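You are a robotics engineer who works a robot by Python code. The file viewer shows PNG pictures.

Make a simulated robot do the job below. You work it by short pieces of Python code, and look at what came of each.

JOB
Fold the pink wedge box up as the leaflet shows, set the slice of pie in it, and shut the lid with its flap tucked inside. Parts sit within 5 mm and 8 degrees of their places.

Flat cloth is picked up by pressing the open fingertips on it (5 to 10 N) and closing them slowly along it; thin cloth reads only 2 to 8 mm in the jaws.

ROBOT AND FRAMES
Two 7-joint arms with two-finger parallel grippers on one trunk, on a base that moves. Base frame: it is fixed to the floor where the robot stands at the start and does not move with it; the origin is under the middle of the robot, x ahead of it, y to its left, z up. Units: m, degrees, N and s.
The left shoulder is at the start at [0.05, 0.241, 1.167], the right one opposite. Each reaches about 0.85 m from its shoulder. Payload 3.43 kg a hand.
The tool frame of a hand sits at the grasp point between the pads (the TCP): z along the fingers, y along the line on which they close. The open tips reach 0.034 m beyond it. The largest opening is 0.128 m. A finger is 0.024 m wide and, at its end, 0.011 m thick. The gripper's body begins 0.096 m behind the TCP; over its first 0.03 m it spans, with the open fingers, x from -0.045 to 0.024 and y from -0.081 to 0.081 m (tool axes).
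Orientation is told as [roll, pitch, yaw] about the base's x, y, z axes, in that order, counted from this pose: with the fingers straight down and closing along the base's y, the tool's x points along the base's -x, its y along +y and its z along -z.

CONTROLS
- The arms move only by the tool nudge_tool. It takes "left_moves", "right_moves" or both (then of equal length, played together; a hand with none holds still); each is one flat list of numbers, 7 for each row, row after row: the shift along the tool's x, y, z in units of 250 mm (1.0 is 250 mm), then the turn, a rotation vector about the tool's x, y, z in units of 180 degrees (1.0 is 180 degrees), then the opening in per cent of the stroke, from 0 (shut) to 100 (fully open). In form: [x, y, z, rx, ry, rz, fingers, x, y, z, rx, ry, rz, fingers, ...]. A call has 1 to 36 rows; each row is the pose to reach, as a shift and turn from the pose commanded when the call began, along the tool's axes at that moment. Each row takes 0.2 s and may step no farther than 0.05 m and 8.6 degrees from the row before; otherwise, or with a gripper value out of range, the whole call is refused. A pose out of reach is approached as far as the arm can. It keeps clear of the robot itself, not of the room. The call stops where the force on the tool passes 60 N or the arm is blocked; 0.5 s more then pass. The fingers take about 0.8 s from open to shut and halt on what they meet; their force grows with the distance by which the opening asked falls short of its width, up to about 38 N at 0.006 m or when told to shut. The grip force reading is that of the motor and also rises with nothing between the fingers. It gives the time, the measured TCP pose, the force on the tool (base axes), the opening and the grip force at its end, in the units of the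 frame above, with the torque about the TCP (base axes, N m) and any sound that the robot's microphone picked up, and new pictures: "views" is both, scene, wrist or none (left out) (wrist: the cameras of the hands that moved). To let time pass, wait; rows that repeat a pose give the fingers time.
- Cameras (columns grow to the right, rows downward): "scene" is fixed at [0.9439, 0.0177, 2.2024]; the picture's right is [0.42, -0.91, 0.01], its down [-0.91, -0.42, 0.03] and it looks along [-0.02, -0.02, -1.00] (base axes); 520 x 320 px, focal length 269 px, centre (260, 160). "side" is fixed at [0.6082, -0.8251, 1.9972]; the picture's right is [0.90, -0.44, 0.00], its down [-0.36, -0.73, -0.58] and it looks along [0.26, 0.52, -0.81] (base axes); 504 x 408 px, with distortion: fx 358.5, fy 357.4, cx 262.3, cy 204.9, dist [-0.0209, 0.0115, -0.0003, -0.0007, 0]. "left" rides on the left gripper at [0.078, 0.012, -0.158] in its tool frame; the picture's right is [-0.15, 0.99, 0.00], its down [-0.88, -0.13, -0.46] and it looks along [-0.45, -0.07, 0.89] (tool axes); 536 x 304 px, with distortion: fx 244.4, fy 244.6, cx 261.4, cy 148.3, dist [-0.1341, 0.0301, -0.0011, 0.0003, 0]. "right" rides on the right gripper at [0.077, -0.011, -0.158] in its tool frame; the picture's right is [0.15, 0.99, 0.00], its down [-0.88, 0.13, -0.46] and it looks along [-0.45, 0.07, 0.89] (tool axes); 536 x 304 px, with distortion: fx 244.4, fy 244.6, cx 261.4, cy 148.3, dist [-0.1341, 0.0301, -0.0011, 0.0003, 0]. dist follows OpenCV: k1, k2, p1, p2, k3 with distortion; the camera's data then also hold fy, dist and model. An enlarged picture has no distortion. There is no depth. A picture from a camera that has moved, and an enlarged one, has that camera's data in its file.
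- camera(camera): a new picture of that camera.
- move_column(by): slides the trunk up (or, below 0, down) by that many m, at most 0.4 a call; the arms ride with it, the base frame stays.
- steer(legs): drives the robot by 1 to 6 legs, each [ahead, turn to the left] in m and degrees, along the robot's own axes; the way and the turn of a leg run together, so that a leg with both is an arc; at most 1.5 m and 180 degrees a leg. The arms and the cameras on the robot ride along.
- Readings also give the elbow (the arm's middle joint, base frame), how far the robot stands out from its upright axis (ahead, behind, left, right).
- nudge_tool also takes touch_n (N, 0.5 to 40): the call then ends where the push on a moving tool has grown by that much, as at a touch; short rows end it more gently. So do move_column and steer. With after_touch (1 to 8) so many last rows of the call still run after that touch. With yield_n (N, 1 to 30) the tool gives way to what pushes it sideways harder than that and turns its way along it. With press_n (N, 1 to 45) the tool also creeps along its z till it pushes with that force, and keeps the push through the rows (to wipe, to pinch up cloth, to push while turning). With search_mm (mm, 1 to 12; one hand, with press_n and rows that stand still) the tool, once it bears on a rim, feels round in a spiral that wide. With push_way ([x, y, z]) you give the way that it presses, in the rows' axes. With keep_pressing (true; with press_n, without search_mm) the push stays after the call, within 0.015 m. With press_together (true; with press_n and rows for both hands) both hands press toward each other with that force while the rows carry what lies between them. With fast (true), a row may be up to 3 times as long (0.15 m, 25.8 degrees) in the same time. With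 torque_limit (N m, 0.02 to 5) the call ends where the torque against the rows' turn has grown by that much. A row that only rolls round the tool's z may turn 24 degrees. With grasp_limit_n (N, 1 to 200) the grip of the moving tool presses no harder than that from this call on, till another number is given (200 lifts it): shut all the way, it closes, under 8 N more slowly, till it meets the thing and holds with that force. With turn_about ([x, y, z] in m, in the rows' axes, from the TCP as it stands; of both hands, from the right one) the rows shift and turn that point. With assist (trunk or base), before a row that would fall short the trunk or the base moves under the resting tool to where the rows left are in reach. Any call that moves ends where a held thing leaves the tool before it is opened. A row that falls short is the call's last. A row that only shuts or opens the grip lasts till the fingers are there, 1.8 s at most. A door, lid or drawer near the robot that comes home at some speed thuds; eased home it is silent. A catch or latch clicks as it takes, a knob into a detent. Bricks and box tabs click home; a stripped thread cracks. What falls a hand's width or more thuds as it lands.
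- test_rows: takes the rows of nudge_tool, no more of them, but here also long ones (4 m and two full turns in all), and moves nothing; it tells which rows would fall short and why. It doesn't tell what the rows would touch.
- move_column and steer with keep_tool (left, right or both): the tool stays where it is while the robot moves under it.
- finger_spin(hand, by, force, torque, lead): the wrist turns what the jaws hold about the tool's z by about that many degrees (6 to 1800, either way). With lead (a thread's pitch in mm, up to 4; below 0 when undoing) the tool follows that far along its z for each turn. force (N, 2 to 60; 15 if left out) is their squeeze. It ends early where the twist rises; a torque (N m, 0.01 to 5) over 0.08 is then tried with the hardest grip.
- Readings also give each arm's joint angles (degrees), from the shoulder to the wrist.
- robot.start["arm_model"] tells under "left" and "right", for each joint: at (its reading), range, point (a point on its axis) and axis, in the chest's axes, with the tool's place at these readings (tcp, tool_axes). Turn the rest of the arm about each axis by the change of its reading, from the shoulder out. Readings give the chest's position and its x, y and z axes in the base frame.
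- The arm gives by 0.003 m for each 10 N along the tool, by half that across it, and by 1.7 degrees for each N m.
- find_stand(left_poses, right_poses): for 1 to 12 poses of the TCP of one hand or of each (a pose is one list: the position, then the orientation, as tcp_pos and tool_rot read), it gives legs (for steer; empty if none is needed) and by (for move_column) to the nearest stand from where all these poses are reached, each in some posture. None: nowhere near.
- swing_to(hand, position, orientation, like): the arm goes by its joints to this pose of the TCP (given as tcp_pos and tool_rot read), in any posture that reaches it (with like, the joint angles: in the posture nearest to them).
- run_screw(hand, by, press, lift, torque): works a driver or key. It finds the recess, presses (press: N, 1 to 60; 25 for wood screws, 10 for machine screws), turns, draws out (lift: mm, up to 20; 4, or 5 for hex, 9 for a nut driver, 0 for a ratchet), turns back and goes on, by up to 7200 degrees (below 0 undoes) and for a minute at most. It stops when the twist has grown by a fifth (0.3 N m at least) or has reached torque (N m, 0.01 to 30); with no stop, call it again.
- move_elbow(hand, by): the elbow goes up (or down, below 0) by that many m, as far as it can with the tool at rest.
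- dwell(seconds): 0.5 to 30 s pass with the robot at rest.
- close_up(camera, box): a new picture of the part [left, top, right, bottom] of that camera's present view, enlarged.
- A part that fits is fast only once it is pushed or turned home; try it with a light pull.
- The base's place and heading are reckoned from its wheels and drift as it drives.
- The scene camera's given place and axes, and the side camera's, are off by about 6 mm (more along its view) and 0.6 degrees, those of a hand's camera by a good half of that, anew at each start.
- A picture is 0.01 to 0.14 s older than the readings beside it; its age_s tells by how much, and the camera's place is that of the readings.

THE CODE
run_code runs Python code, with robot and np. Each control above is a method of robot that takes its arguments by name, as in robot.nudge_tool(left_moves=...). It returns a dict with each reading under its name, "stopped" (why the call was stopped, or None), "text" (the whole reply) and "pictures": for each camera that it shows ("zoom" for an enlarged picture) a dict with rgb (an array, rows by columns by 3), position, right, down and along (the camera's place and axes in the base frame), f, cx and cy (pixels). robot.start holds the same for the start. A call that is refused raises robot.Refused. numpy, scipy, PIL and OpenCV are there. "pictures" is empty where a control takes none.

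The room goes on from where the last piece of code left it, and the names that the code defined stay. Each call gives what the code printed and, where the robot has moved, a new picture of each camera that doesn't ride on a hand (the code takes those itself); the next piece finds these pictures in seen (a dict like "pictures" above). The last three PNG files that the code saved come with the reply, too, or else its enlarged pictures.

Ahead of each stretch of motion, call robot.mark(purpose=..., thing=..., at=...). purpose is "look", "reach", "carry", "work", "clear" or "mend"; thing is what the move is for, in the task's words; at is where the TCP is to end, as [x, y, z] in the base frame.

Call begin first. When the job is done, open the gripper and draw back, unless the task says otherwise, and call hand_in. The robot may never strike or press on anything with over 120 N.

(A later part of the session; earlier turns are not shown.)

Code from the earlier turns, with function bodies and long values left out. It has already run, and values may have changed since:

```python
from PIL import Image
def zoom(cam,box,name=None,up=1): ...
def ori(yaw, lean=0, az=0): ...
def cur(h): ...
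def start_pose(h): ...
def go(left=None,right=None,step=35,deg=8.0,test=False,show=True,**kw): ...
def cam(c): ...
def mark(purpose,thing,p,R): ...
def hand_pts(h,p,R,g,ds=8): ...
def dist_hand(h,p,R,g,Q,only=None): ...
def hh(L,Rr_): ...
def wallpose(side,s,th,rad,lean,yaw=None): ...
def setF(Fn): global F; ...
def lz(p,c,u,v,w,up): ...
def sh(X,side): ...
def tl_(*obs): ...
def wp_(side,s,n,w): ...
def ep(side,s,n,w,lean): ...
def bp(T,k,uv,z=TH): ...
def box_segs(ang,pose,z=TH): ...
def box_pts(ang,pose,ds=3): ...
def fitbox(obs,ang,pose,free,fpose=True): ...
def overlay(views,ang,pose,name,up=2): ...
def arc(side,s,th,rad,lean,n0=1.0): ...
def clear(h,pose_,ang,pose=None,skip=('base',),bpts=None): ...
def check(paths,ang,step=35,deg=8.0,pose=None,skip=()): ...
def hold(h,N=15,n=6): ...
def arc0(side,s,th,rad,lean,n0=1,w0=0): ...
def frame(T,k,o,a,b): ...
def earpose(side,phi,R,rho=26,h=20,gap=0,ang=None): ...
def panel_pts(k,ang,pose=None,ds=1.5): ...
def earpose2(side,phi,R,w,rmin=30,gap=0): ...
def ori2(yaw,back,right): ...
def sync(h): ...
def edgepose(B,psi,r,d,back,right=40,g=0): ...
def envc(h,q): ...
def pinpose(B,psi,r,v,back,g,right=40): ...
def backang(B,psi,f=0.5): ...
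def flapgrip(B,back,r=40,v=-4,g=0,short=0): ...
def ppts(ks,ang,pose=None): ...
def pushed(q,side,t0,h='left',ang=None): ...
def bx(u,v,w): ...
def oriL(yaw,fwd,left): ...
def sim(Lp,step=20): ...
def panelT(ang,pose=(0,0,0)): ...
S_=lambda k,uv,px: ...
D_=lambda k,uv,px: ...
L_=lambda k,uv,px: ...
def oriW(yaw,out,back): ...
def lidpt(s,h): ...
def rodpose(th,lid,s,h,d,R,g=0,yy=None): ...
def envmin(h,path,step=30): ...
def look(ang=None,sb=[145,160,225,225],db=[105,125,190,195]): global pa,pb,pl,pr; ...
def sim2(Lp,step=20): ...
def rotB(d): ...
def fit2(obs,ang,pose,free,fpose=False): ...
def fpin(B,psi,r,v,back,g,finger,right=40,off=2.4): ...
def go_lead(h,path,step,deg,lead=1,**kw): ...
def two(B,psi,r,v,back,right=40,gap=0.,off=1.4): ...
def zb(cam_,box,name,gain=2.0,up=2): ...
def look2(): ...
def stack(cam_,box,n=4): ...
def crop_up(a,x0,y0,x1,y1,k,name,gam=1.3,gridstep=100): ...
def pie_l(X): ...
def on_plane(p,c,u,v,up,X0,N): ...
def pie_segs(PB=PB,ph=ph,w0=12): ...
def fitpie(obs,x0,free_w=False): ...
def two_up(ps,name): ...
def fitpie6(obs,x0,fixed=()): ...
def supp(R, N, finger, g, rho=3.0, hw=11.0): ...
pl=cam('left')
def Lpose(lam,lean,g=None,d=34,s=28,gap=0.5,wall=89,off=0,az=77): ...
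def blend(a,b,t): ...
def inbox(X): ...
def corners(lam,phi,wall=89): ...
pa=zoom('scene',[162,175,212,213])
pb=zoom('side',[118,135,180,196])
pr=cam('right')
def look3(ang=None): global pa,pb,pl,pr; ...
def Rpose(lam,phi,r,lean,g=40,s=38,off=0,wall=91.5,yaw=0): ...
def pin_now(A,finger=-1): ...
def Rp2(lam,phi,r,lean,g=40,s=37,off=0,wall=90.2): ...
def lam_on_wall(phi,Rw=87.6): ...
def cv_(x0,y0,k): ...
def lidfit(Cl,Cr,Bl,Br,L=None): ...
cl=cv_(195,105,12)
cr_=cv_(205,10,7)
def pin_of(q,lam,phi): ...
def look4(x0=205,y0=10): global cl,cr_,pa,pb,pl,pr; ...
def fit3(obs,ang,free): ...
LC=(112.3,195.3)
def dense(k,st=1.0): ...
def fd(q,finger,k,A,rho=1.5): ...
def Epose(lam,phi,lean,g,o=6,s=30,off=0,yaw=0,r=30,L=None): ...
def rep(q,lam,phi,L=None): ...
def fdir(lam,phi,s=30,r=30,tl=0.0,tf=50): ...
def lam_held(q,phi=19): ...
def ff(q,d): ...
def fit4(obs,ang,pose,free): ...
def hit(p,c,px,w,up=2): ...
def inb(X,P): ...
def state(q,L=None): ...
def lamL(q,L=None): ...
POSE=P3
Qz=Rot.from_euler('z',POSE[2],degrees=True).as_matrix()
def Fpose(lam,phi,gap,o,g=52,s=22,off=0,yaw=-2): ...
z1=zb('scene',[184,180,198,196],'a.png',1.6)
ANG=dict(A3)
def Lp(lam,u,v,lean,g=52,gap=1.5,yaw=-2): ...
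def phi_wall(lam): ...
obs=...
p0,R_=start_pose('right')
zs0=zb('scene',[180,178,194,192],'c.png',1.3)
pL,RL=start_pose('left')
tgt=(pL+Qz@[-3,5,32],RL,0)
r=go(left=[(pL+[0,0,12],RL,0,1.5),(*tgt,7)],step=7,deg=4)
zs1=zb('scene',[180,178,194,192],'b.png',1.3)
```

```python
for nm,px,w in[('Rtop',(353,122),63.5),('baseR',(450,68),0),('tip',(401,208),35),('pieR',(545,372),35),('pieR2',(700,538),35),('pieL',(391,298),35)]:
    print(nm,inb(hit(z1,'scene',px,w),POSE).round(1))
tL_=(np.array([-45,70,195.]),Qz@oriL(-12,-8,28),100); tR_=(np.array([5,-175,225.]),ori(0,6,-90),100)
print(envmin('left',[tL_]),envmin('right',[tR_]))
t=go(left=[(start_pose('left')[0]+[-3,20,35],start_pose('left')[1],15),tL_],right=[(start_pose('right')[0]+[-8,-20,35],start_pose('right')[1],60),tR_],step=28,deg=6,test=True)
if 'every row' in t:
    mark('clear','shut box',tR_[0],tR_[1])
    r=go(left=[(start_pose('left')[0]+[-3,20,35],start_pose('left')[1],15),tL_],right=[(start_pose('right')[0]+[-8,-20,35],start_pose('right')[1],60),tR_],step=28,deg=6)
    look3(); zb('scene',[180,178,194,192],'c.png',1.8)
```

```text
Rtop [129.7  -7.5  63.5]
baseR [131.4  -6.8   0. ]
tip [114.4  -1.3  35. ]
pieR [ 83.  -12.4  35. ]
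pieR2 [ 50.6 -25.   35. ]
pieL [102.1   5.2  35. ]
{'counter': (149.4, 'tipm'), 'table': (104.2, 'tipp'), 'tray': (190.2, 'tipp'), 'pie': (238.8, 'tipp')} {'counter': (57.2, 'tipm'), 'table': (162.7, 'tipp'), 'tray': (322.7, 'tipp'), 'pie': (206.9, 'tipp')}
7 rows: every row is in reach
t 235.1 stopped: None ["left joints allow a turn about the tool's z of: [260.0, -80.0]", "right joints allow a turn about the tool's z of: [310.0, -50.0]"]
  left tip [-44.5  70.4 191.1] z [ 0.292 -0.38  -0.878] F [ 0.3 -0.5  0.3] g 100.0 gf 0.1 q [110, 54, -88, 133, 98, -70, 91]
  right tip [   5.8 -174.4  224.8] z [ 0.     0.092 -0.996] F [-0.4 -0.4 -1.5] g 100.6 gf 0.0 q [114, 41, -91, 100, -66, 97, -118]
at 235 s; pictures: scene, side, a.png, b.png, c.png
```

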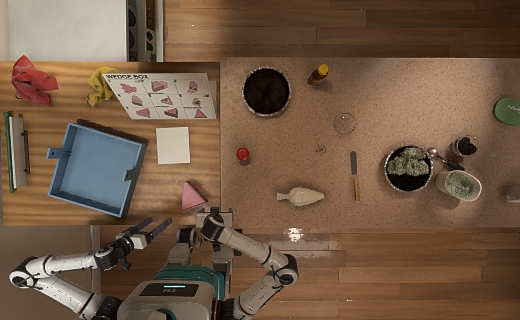

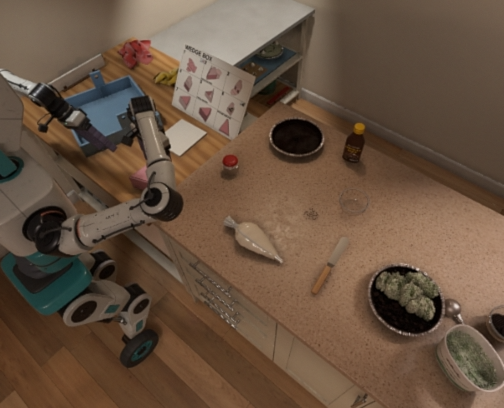

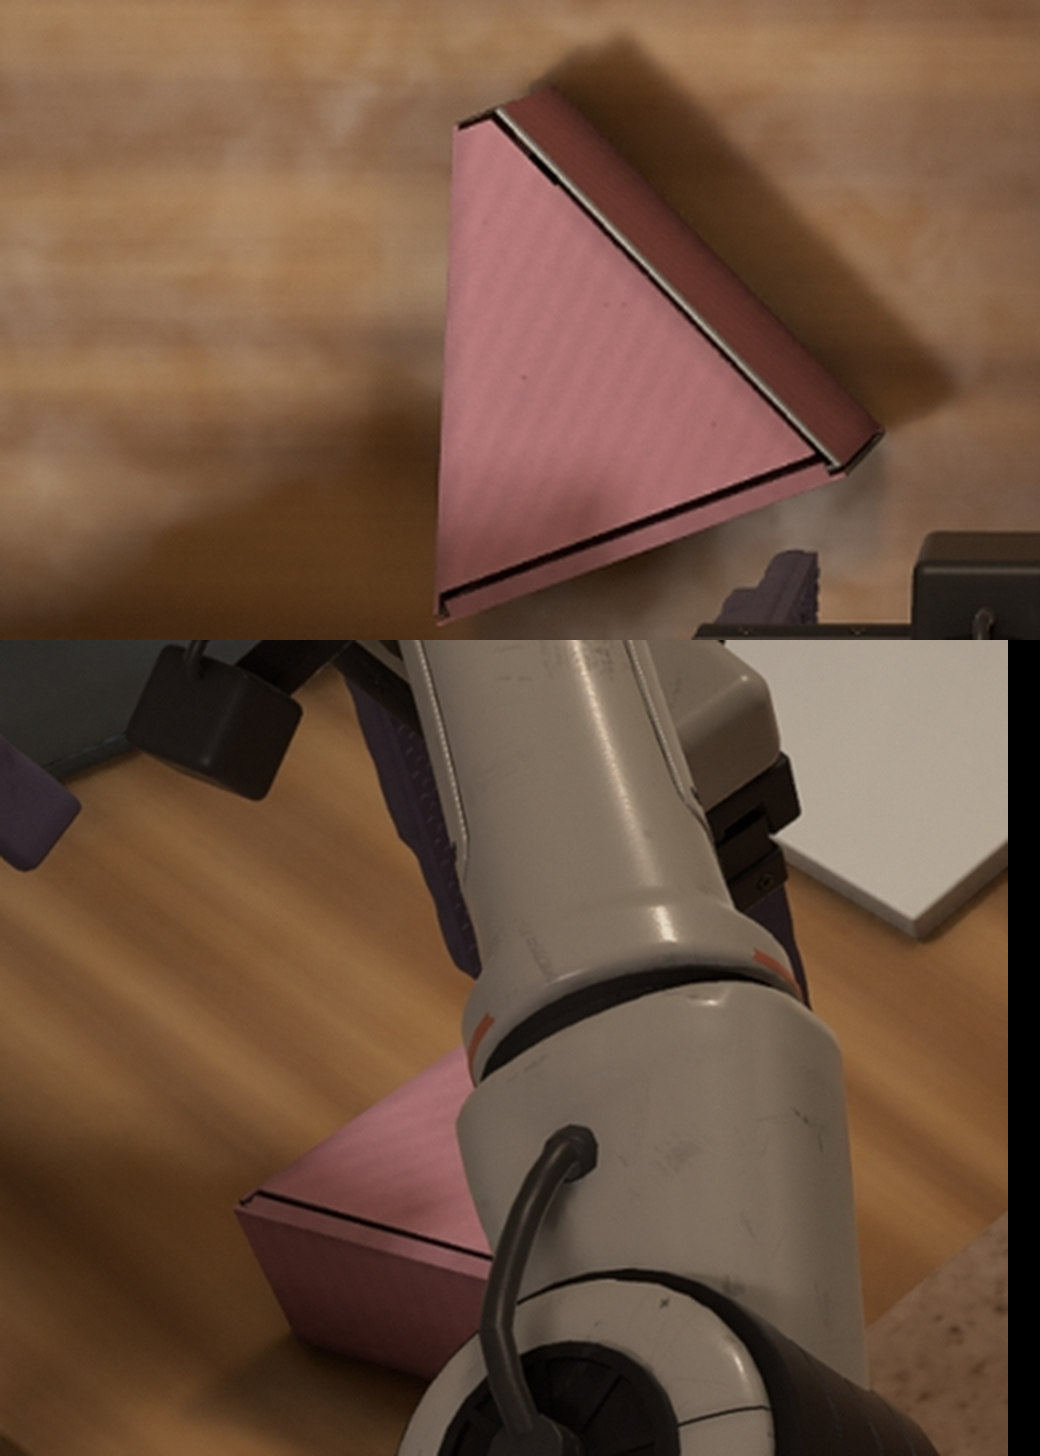

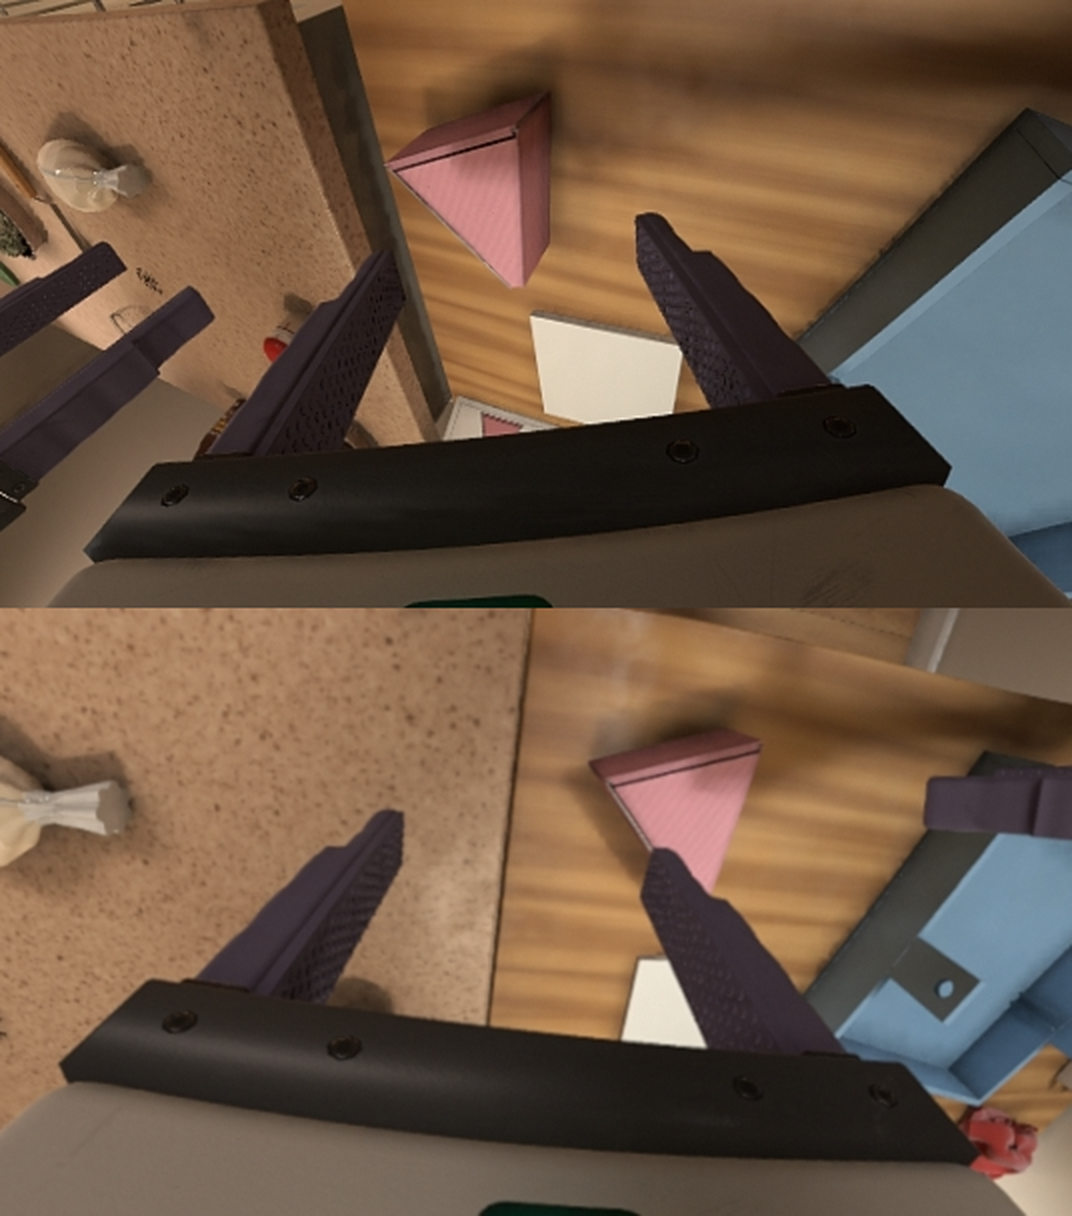

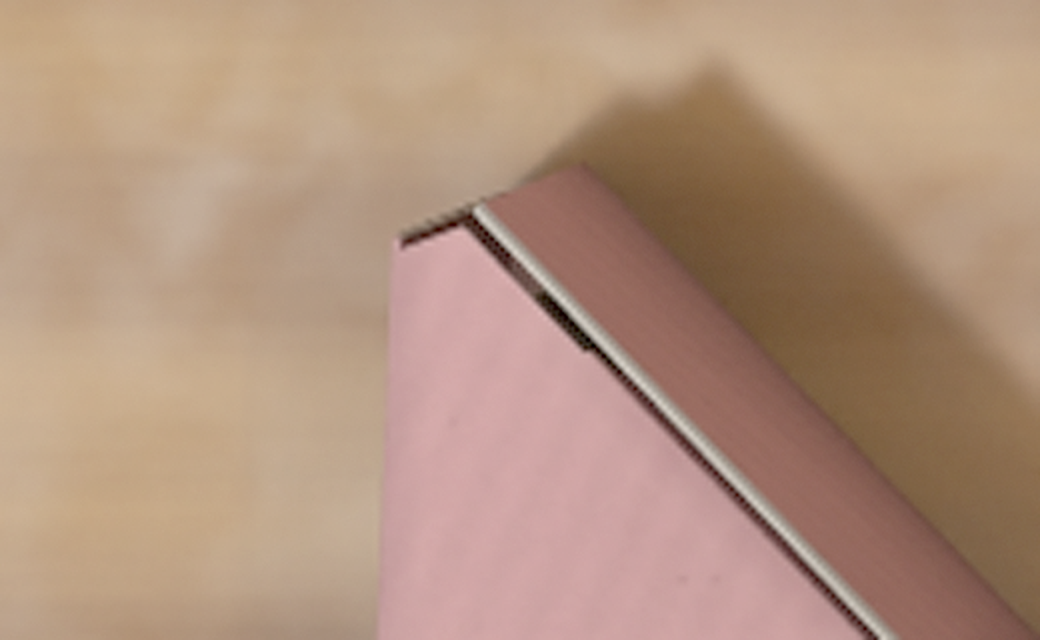

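```python
obs=[(pa,'scene','R',(154.4,-64.7),0.9,(498,110)),(pa,'scene','L',(154.2,64.2),0,(453,127)),(pa,'scene','base',(130,-7),0,(554,85)),(pa,'scene','base',(0,-62),0,(883,431)),(pa,'scene','R',(24.4,-119.7),0.9,(840,467)),
     (pa,'scene','B',(-64.2,-61.6),0,(846,476)),(pa,'scene','B',(-64.2,61.6),0,(437,627)),(pa,'scene','lid',LC,0,(818,454)),
     (pb,'side','B',(-64.2,61.6),0,(235,1210-640)),(pb,'side','base',(0,62),0,(296,1338-640)),
     (pl,'left','lid',LC,0,(398,173)),(pl,'left','base',(0,62),0,(548,92)),(pl,'left','B',(-64.2,-61.6),0,(387,163)),(pr,'right','lid',LC,0,(614,787-608)),(pr,'right','base',(0,-62),0,(590,763-608))]
A5,P5=fit4(obs,{**ANG,'lid':90,'flap':86,'B':89},POSE,['lid','L','R','B'])
zs=zoom('scene',[180,178,194,192]); print('pie edge in seam',inb(hit(zs,'scene',(539,296),35),P5).round(1))
s0=np.asarray(robot.start['pictures']['scene']['rgb']).astype(np.uint8); s1=np.asarray(cam('scene')['rgb']).astype(np.uint8)
Image.fromarray(np.vstack([s0[45:240],s1[45:240]])).resize((1560,1170),Image.LANCZOS).save('a.png')
zb('left',[180,38,290,150],'b.png',1.4); zb('right',[285,52,392,148],'c.png',1.2)
```

```text
[-16.  -40.3  22. ] {'lid': 90.4, 'L': 91.4, 'R': 90.3, 'B': 89.0} [0.3 0.7 0.5 1.1 0.7 0.8 0.4 0.5 0.9 1.  0.5 1.  0.8 0.4 0.2]
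pie edge in seam [114.1  -2.7  35. ]
at 235 s; pictures: a.png, b.png, c.png
```

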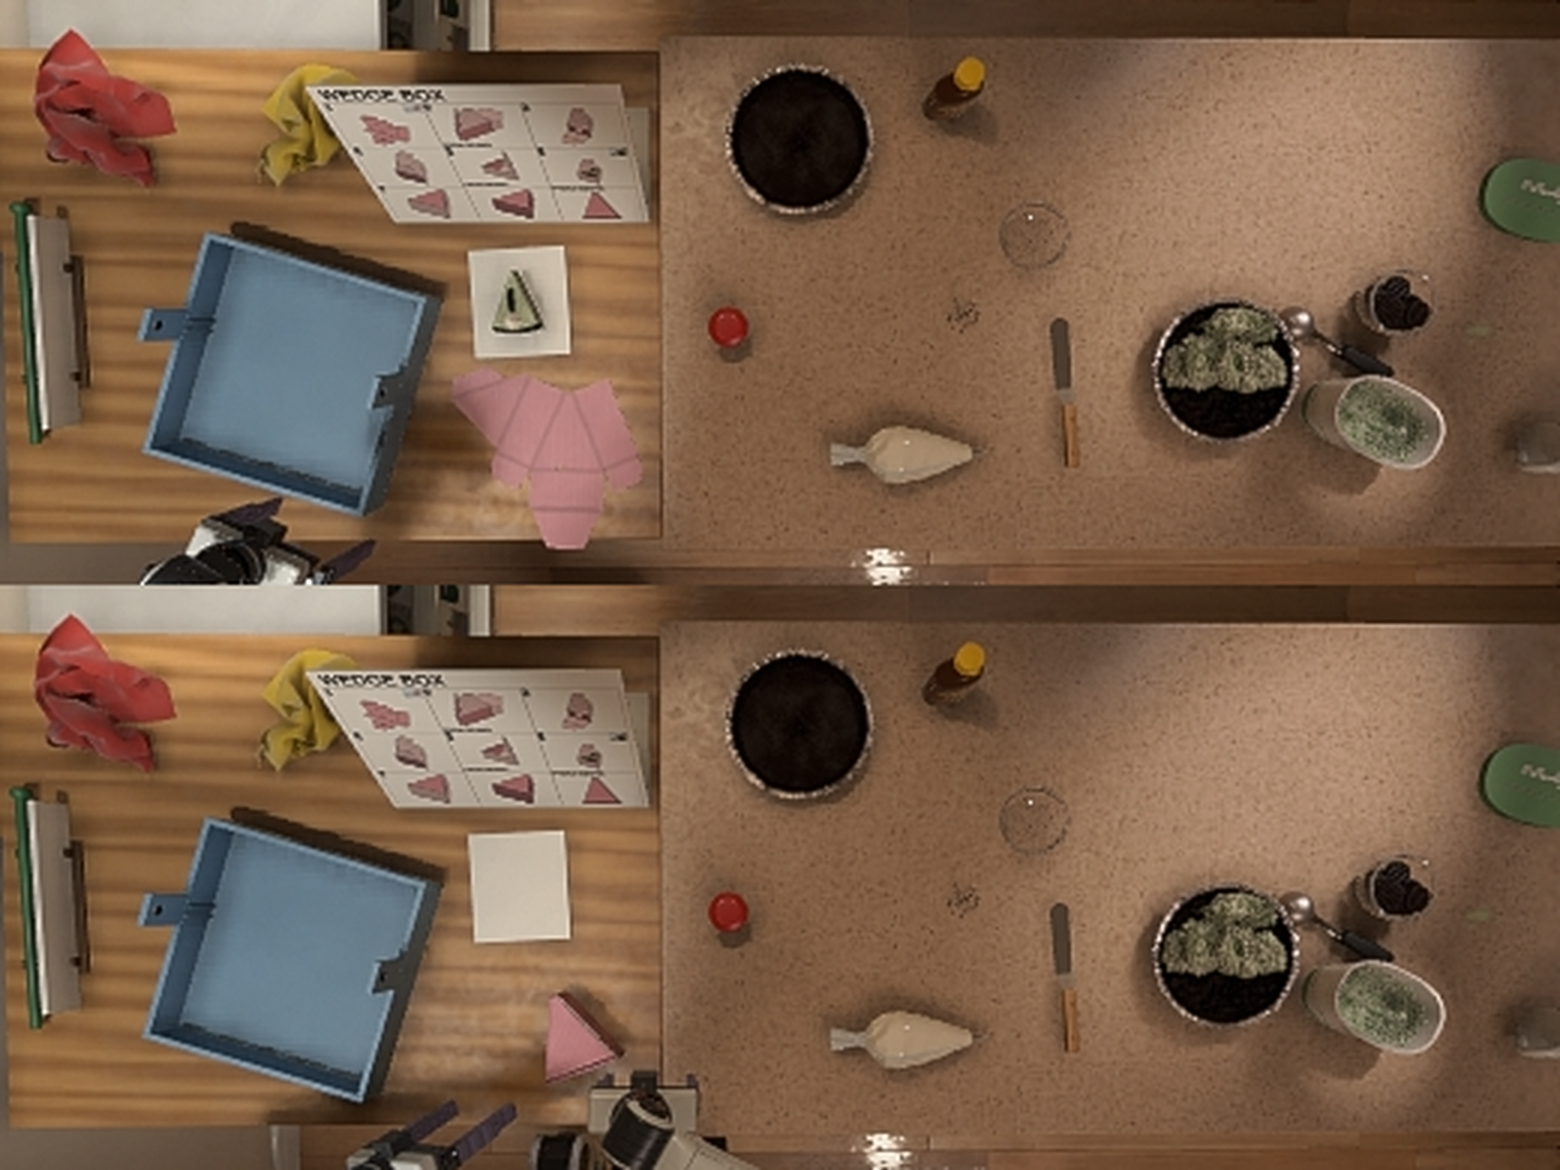

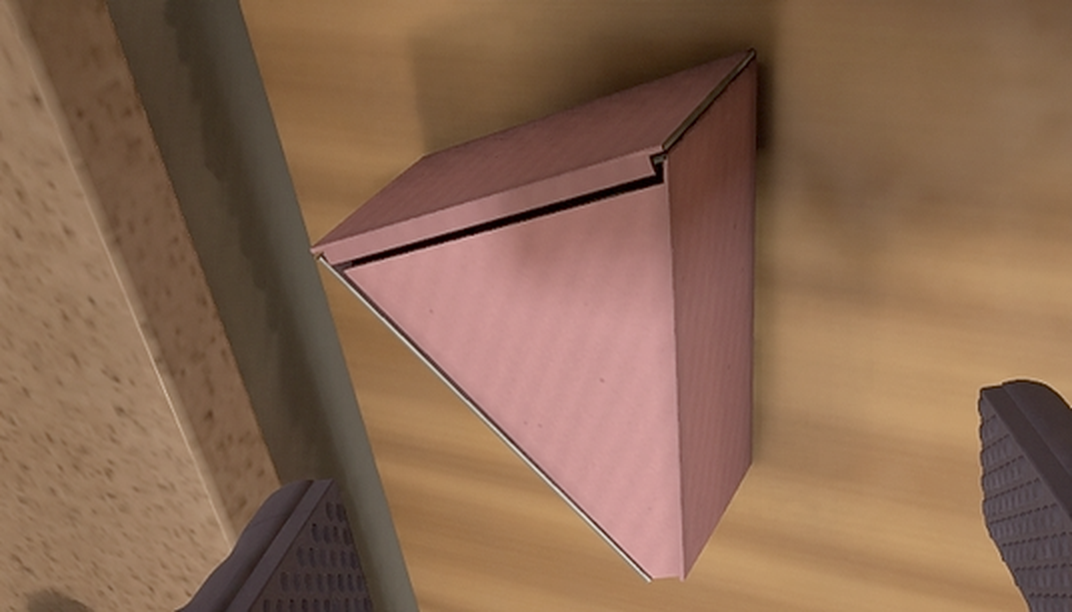

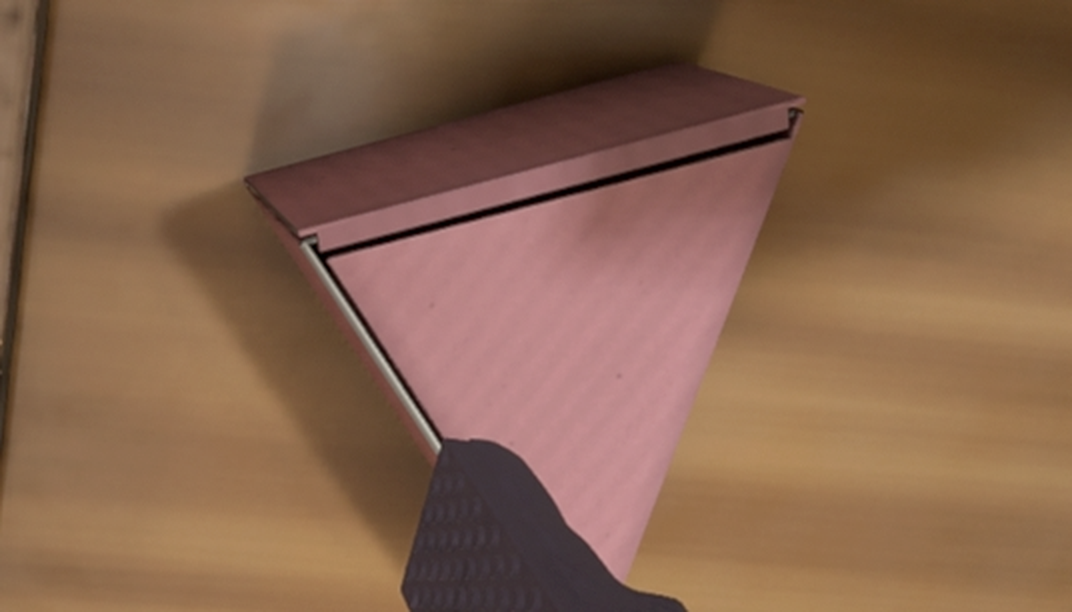

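```python
a=zoom('left',[188,74,216,96]); r=robot.dwell(seconds=3); b=zoom('left',[188,74,216,96]); two_up([a,b],'a.png')
print(r['time'],[l for l in r['text'].split('\n') if 'heard' in l],np.abs(np.asarray(a['rgb']).astype(float)-np.asarray(b['rgb']).astype(float)).mean())
```

```text
238.1 [] 3.1780354762137026
at 238 s; pictures: scene, side, a.png
```

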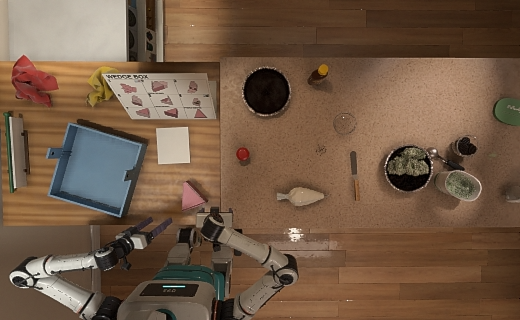

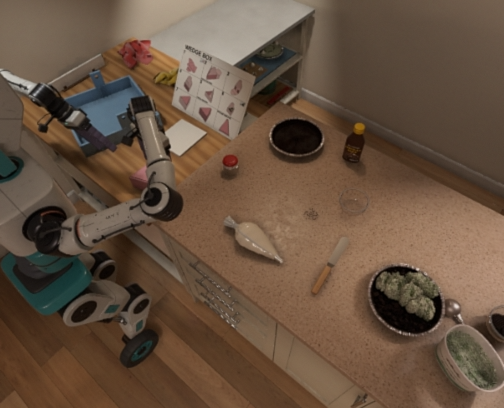

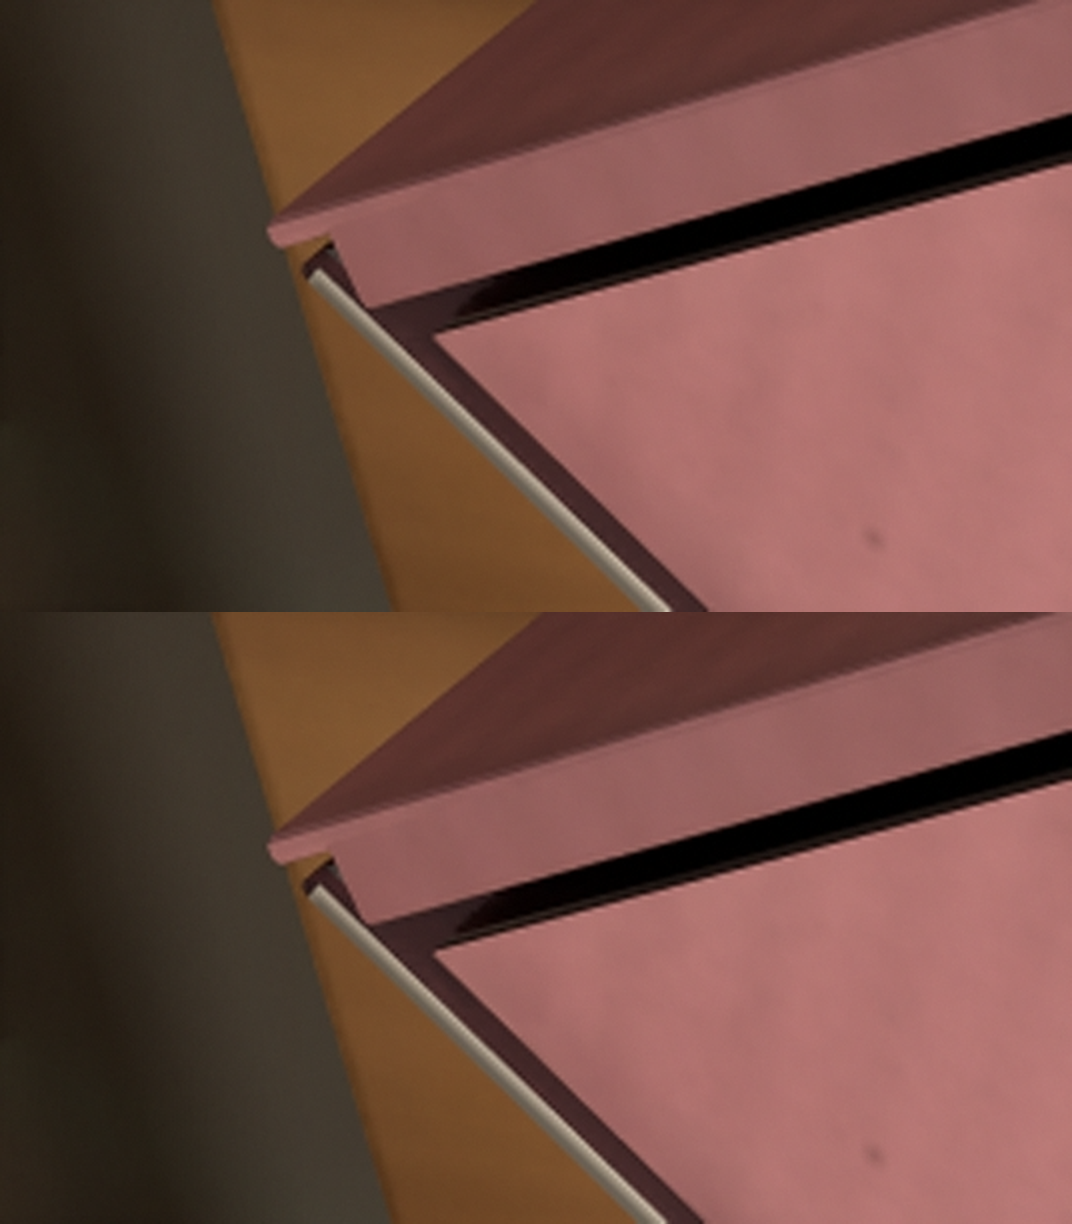

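Request:
hand_in()

```text
Handed in.
```

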